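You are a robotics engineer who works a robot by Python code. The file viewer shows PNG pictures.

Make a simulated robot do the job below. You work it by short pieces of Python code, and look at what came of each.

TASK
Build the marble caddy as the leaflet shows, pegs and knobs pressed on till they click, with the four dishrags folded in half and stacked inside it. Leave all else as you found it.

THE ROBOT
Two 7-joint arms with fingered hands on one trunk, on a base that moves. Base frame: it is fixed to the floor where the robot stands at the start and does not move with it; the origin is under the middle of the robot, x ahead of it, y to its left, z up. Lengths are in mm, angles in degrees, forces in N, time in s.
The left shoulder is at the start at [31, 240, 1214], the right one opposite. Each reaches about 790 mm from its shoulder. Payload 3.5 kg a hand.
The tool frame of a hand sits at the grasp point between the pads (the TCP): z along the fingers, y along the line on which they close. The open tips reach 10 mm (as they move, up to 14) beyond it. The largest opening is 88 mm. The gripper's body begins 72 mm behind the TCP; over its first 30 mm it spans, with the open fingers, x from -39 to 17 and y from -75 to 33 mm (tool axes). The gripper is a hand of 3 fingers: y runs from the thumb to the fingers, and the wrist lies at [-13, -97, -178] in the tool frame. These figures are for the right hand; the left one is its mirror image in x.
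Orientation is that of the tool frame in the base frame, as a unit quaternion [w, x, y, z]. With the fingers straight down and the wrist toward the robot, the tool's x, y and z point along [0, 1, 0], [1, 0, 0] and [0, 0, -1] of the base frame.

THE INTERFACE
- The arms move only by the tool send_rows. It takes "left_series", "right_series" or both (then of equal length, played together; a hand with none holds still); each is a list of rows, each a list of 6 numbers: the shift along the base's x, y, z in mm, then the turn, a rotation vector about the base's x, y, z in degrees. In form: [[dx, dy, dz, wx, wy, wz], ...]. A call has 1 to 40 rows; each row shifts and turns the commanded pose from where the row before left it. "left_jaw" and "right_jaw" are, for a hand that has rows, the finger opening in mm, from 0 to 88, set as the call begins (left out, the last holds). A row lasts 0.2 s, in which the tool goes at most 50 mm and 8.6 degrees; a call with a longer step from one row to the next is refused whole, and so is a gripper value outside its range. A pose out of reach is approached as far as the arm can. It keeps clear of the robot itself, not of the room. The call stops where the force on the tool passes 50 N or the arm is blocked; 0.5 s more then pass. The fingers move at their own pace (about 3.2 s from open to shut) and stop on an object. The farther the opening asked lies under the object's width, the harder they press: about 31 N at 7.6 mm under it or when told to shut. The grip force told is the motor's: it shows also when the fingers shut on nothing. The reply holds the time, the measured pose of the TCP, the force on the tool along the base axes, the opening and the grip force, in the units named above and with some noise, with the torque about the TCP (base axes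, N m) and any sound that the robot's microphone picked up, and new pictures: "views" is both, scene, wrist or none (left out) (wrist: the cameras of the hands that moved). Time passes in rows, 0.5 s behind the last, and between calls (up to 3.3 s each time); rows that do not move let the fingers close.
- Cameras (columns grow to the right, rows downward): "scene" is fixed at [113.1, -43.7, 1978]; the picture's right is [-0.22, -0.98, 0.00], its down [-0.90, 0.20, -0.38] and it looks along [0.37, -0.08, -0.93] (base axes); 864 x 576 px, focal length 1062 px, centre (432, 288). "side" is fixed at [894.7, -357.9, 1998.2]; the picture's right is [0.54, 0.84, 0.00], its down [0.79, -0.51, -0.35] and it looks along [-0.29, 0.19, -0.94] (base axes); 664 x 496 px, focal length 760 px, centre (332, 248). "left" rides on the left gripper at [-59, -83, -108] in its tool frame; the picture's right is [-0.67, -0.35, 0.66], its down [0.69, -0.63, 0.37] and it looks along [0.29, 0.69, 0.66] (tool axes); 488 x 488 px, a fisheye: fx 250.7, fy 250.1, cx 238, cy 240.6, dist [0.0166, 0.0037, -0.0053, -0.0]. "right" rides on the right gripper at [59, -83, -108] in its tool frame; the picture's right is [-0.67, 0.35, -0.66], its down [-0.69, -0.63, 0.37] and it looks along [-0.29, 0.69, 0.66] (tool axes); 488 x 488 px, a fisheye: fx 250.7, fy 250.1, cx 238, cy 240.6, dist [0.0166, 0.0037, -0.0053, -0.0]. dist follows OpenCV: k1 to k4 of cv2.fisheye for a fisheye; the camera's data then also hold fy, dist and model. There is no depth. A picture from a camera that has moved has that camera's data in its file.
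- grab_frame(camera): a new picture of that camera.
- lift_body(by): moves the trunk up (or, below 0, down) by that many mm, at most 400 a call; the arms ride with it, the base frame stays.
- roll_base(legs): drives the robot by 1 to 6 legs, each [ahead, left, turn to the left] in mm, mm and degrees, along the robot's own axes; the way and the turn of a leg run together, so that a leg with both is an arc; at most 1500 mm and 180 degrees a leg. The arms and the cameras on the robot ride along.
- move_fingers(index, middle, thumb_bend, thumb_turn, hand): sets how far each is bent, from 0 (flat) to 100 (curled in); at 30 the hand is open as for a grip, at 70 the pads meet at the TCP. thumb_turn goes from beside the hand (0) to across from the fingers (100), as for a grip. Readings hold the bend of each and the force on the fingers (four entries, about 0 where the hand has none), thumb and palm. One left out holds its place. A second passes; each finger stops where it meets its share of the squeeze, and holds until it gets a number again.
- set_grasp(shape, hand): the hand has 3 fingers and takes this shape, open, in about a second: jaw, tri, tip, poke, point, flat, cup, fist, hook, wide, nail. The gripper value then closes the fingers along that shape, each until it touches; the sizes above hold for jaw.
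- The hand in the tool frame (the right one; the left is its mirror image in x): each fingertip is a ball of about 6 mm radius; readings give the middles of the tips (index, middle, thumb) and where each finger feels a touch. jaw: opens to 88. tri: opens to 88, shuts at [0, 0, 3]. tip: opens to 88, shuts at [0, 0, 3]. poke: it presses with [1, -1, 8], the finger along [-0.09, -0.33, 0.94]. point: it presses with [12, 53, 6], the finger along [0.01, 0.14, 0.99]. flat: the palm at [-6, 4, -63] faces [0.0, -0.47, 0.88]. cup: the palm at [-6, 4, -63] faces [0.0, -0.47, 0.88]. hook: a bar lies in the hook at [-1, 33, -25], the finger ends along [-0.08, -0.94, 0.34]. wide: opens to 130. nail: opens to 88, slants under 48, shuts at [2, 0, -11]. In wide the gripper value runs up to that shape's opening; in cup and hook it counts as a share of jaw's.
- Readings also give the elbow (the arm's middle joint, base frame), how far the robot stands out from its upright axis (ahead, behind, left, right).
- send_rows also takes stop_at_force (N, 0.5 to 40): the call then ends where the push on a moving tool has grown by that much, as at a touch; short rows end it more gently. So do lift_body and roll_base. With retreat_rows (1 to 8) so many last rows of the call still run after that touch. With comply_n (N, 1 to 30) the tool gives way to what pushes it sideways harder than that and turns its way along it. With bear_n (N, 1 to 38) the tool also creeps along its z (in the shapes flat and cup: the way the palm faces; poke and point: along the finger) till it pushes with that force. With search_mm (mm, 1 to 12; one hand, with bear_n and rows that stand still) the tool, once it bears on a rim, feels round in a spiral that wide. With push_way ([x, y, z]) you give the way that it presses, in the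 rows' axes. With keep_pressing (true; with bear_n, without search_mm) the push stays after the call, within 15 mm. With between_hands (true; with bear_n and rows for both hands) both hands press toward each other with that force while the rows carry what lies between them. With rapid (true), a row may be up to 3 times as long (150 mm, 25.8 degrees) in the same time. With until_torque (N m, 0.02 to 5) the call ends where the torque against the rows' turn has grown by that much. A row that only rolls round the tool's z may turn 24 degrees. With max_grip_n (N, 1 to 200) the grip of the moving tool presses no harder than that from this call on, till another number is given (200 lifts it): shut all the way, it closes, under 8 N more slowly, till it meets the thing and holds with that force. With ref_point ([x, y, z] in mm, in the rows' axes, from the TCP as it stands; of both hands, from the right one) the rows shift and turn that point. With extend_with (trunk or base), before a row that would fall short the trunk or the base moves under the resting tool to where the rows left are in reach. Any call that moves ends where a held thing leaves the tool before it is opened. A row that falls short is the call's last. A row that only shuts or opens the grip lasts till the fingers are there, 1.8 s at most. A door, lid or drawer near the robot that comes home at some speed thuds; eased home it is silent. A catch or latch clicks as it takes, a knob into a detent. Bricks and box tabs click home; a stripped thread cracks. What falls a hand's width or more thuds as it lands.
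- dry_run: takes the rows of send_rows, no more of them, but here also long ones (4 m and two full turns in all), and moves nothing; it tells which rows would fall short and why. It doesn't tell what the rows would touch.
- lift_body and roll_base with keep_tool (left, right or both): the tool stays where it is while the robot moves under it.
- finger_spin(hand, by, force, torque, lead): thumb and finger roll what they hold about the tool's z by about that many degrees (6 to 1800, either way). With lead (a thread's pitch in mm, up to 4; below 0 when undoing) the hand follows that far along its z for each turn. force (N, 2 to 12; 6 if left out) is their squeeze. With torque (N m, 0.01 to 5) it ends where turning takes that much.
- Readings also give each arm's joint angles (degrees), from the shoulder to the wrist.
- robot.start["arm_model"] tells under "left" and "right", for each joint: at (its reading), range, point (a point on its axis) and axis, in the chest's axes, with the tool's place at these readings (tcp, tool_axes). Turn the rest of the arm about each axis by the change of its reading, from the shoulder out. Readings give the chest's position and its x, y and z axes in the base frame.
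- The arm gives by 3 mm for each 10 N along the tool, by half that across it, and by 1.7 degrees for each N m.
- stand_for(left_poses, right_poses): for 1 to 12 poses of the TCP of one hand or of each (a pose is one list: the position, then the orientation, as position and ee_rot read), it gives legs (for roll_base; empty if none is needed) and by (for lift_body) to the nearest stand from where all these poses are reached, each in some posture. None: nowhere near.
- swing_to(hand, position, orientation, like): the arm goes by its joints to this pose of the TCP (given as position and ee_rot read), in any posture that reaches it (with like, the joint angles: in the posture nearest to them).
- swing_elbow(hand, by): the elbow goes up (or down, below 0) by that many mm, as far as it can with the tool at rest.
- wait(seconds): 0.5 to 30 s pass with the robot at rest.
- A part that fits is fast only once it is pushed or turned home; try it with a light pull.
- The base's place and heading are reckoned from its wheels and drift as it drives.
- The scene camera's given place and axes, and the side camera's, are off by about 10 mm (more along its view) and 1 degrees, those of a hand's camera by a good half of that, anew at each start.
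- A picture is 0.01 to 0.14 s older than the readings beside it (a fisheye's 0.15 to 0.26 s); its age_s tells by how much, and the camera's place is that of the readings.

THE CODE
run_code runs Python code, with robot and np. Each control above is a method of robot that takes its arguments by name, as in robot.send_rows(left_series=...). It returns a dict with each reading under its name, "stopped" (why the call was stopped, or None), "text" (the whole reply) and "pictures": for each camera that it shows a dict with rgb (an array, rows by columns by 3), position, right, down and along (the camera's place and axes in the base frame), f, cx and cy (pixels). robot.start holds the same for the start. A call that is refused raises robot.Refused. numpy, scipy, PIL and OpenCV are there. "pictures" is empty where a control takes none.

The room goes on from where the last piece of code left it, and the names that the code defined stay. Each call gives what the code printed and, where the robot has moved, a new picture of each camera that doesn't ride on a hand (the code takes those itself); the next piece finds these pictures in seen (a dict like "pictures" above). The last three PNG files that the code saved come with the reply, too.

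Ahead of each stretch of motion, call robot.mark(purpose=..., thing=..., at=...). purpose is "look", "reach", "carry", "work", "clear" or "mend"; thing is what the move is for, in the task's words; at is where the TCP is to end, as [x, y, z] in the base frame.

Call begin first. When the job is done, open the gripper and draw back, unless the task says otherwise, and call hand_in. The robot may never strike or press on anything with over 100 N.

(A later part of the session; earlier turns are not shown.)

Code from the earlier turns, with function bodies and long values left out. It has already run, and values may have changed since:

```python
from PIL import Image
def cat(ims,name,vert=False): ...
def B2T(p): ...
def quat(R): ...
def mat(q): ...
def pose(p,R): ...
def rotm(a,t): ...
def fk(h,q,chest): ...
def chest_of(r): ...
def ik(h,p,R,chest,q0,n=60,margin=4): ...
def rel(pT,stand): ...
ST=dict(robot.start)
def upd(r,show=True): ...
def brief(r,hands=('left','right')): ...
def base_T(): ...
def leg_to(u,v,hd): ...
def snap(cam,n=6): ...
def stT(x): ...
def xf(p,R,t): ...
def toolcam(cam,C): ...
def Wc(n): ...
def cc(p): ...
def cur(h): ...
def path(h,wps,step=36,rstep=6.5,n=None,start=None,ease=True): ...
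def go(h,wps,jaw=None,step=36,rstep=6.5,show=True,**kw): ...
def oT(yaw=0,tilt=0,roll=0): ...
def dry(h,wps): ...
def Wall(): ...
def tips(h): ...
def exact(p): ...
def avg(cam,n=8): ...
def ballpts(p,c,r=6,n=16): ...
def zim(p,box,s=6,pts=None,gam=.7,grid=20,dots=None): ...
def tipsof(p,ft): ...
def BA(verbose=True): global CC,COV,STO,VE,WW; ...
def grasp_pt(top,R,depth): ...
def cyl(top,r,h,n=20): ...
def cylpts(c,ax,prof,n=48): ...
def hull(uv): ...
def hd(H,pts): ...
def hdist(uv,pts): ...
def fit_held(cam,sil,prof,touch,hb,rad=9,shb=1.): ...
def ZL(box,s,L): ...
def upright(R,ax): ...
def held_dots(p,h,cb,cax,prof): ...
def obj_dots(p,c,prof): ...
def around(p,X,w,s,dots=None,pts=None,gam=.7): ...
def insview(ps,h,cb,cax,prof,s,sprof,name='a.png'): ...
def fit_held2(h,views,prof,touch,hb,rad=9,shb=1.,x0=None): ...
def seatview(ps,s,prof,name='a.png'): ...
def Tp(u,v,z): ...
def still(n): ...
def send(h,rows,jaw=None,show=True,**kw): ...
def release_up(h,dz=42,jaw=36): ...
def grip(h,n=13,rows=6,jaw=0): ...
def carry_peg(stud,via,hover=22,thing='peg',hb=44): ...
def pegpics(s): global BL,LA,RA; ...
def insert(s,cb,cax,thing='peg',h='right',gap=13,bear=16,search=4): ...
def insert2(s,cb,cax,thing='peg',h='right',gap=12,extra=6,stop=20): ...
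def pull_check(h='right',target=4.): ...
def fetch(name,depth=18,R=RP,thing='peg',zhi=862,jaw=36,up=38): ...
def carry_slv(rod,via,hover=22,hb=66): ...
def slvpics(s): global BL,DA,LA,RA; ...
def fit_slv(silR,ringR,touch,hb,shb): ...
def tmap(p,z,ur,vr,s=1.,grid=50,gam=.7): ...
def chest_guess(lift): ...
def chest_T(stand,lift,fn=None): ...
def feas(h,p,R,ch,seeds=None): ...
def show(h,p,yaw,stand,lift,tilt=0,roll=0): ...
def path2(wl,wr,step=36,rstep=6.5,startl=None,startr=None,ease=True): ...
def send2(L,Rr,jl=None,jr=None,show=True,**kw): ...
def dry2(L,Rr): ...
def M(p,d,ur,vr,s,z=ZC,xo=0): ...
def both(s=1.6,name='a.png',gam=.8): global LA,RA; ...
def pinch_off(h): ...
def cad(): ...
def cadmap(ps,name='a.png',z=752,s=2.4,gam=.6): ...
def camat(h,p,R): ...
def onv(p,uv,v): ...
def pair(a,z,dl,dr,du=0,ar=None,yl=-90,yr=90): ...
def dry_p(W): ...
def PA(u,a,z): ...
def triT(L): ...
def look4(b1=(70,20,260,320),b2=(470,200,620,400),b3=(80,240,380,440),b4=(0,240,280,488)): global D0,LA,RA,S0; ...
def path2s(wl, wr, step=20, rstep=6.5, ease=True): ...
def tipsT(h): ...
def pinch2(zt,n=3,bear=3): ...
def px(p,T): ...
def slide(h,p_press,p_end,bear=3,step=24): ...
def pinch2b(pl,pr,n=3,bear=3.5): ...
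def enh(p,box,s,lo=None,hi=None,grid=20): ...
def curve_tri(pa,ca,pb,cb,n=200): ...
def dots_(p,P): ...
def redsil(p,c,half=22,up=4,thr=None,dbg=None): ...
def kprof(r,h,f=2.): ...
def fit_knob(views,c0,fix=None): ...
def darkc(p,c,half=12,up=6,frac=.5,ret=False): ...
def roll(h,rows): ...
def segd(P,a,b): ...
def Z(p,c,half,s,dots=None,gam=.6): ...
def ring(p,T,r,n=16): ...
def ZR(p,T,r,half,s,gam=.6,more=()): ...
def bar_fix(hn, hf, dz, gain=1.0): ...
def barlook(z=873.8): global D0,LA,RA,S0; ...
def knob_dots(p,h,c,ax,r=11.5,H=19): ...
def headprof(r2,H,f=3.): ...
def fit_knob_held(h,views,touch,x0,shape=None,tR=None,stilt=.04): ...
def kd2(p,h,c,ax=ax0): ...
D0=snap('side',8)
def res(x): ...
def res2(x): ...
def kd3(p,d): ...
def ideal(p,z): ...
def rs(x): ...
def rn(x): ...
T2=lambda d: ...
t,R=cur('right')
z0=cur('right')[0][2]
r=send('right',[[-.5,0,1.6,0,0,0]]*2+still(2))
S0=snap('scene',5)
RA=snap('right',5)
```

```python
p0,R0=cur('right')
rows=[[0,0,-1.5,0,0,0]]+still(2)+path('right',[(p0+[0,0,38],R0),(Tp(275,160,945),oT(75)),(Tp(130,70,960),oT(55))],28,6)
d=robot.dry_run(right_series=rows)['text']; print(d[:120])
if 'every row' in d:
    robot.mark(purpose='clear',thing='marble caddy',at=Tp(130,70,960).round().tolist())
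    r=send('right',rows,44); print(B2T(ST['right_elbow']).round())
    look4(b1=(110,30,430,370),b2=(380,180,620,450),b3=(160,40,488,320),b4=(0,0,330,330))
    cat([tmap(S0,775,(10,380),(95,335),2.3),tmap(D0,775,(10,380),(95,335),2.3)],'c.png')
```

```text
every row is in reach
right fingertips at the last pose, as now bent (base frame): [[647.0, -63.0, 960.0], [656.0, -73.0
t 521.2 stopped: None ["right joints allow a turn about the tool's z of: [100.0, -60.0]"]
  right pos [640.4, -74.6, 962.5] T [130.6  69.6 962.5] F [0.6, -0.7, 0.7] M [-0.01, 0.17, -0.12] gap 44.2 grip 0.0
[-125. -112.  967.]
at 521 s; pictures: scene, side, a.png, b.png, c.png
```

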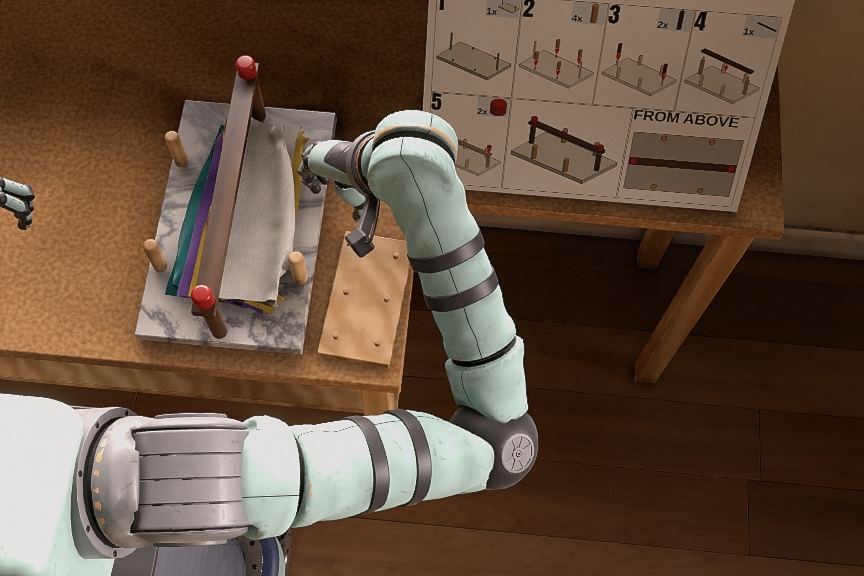

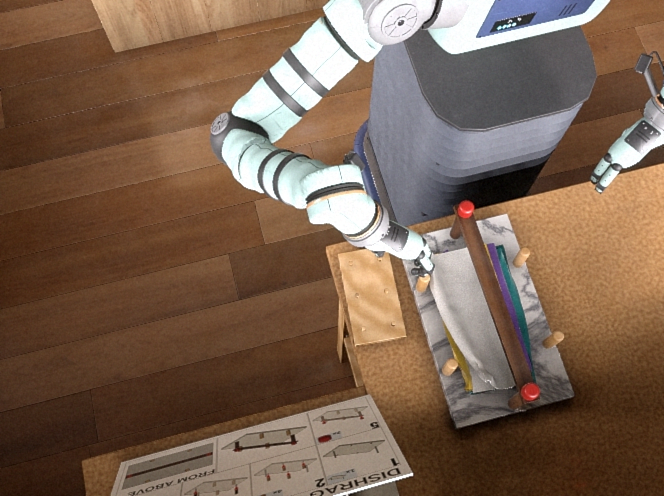

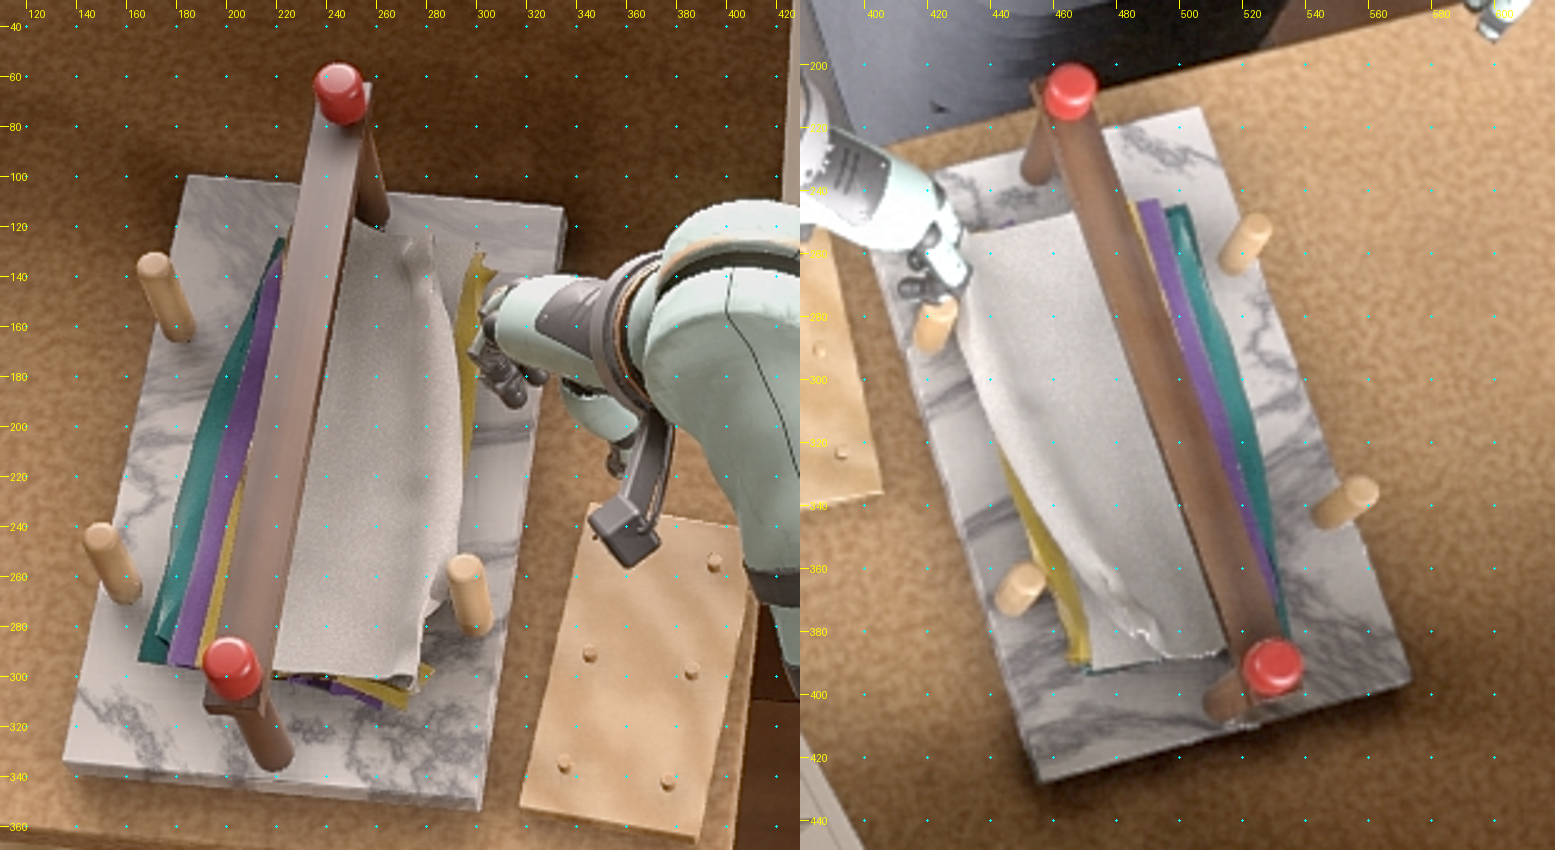

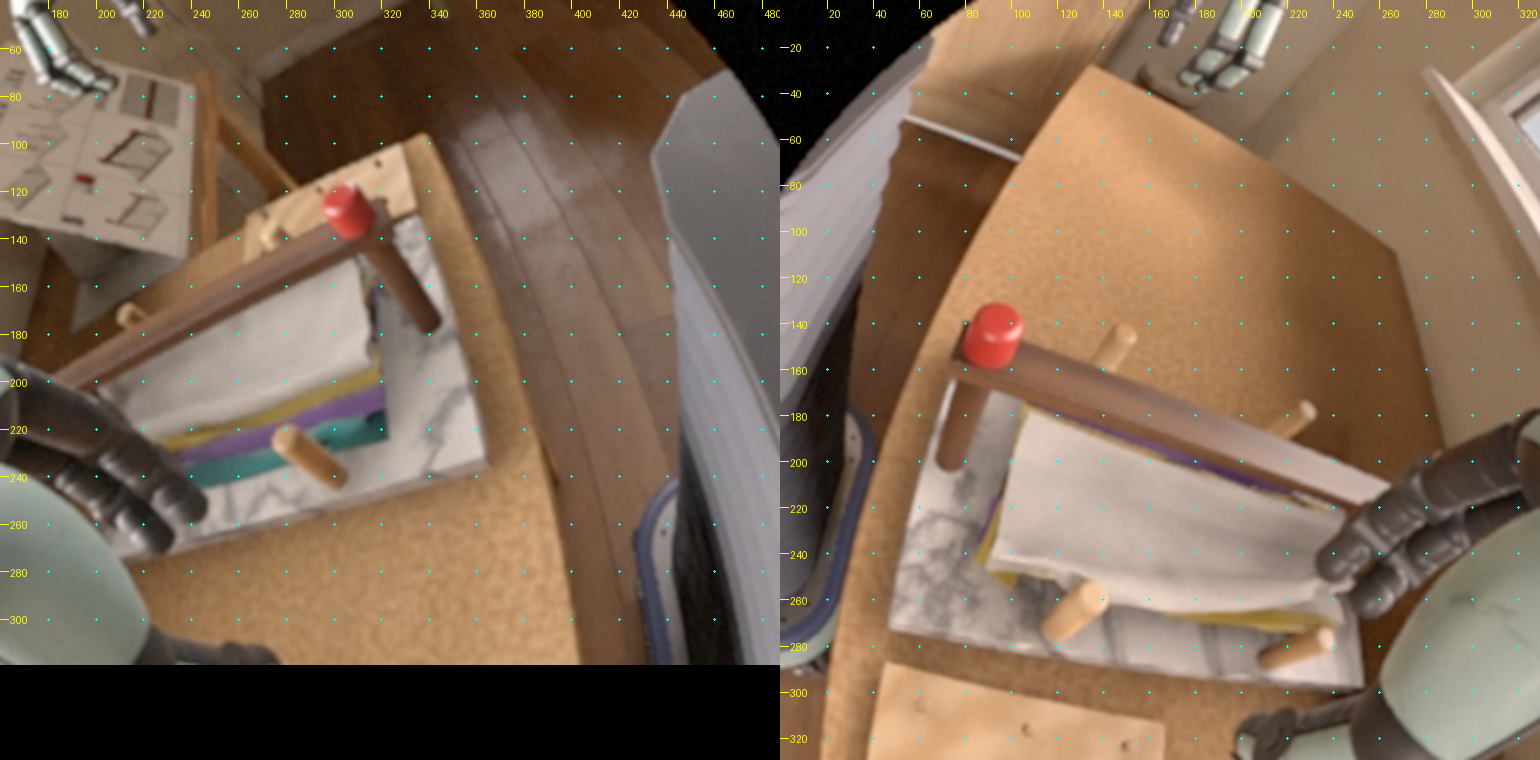

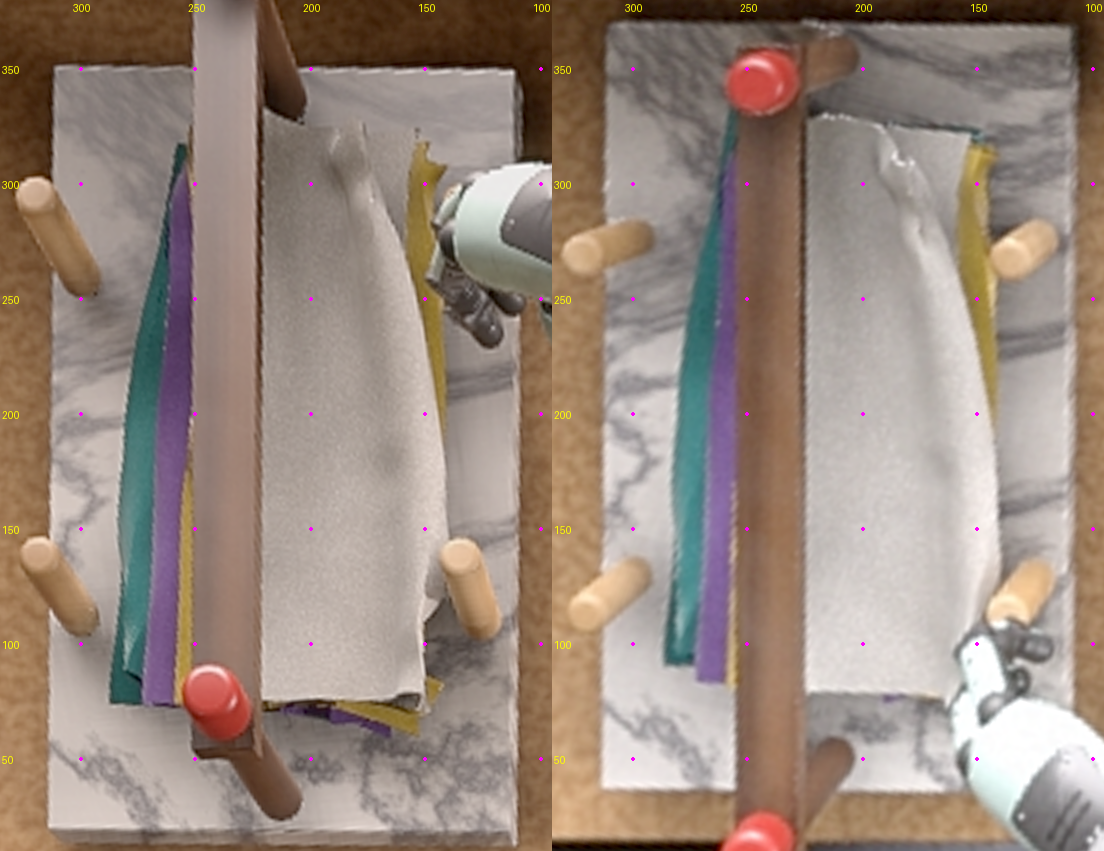

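```python
ims=[]
for cam,now in (('scene',S0),('side',D0)):
    a=robot.start['pictures'][cam]['rgb'].astype(float); b=now['rgb'].astype(float)
    ga,gb=a.mean(2),b.mean(2); ga=ga/np.median(ga); gb=gb/np.median(gb)
    f=lambda g: (np.clip(g*.3,0,1)**.6*255).astype(np.uint8)
    ims.append(Image.fromarray(np.dstack([f(ga),f(gb),f(gb)])))
cat(ims,'a.png')
print(ST['left_gap'] if 'left_gap' in ST else '', B2T(cur('left')[0]).round(), B2T(cur('right')[0]).round())
```

```text
[ 70. 431. 945.] [131.  70. 962.]
at 521 s; pictures: a.png
```

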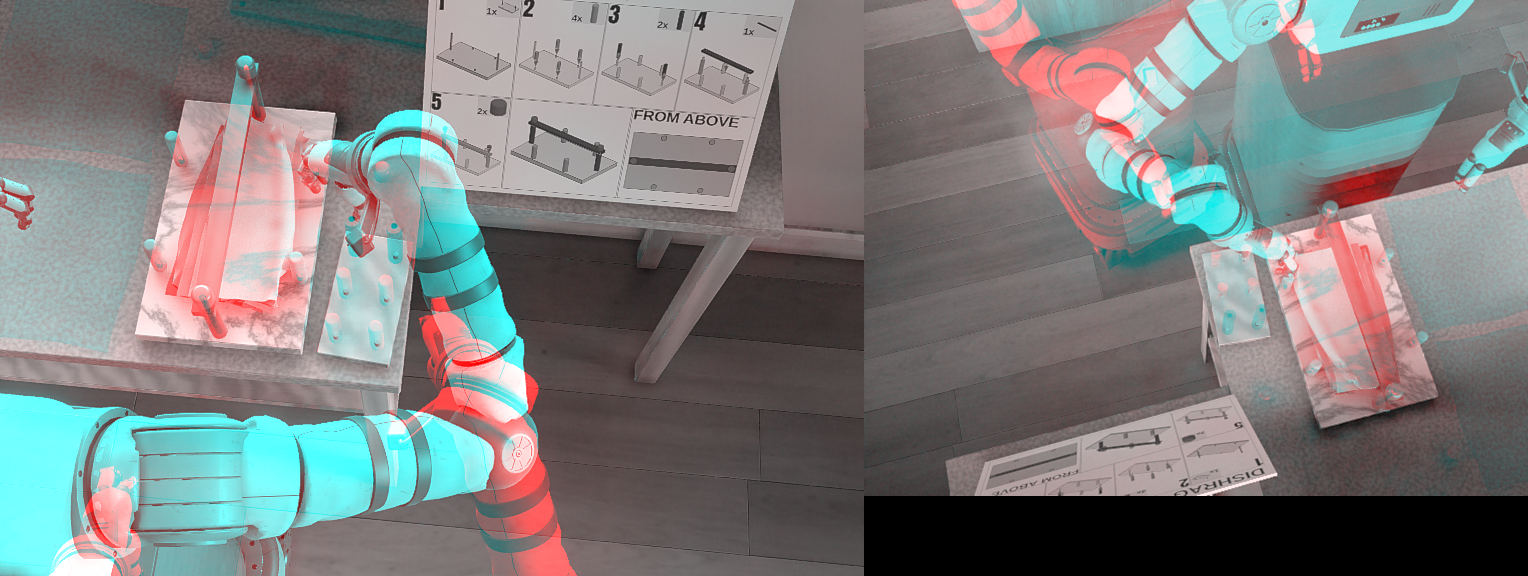

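Request:
hand_in()

```text
Handed in.
```

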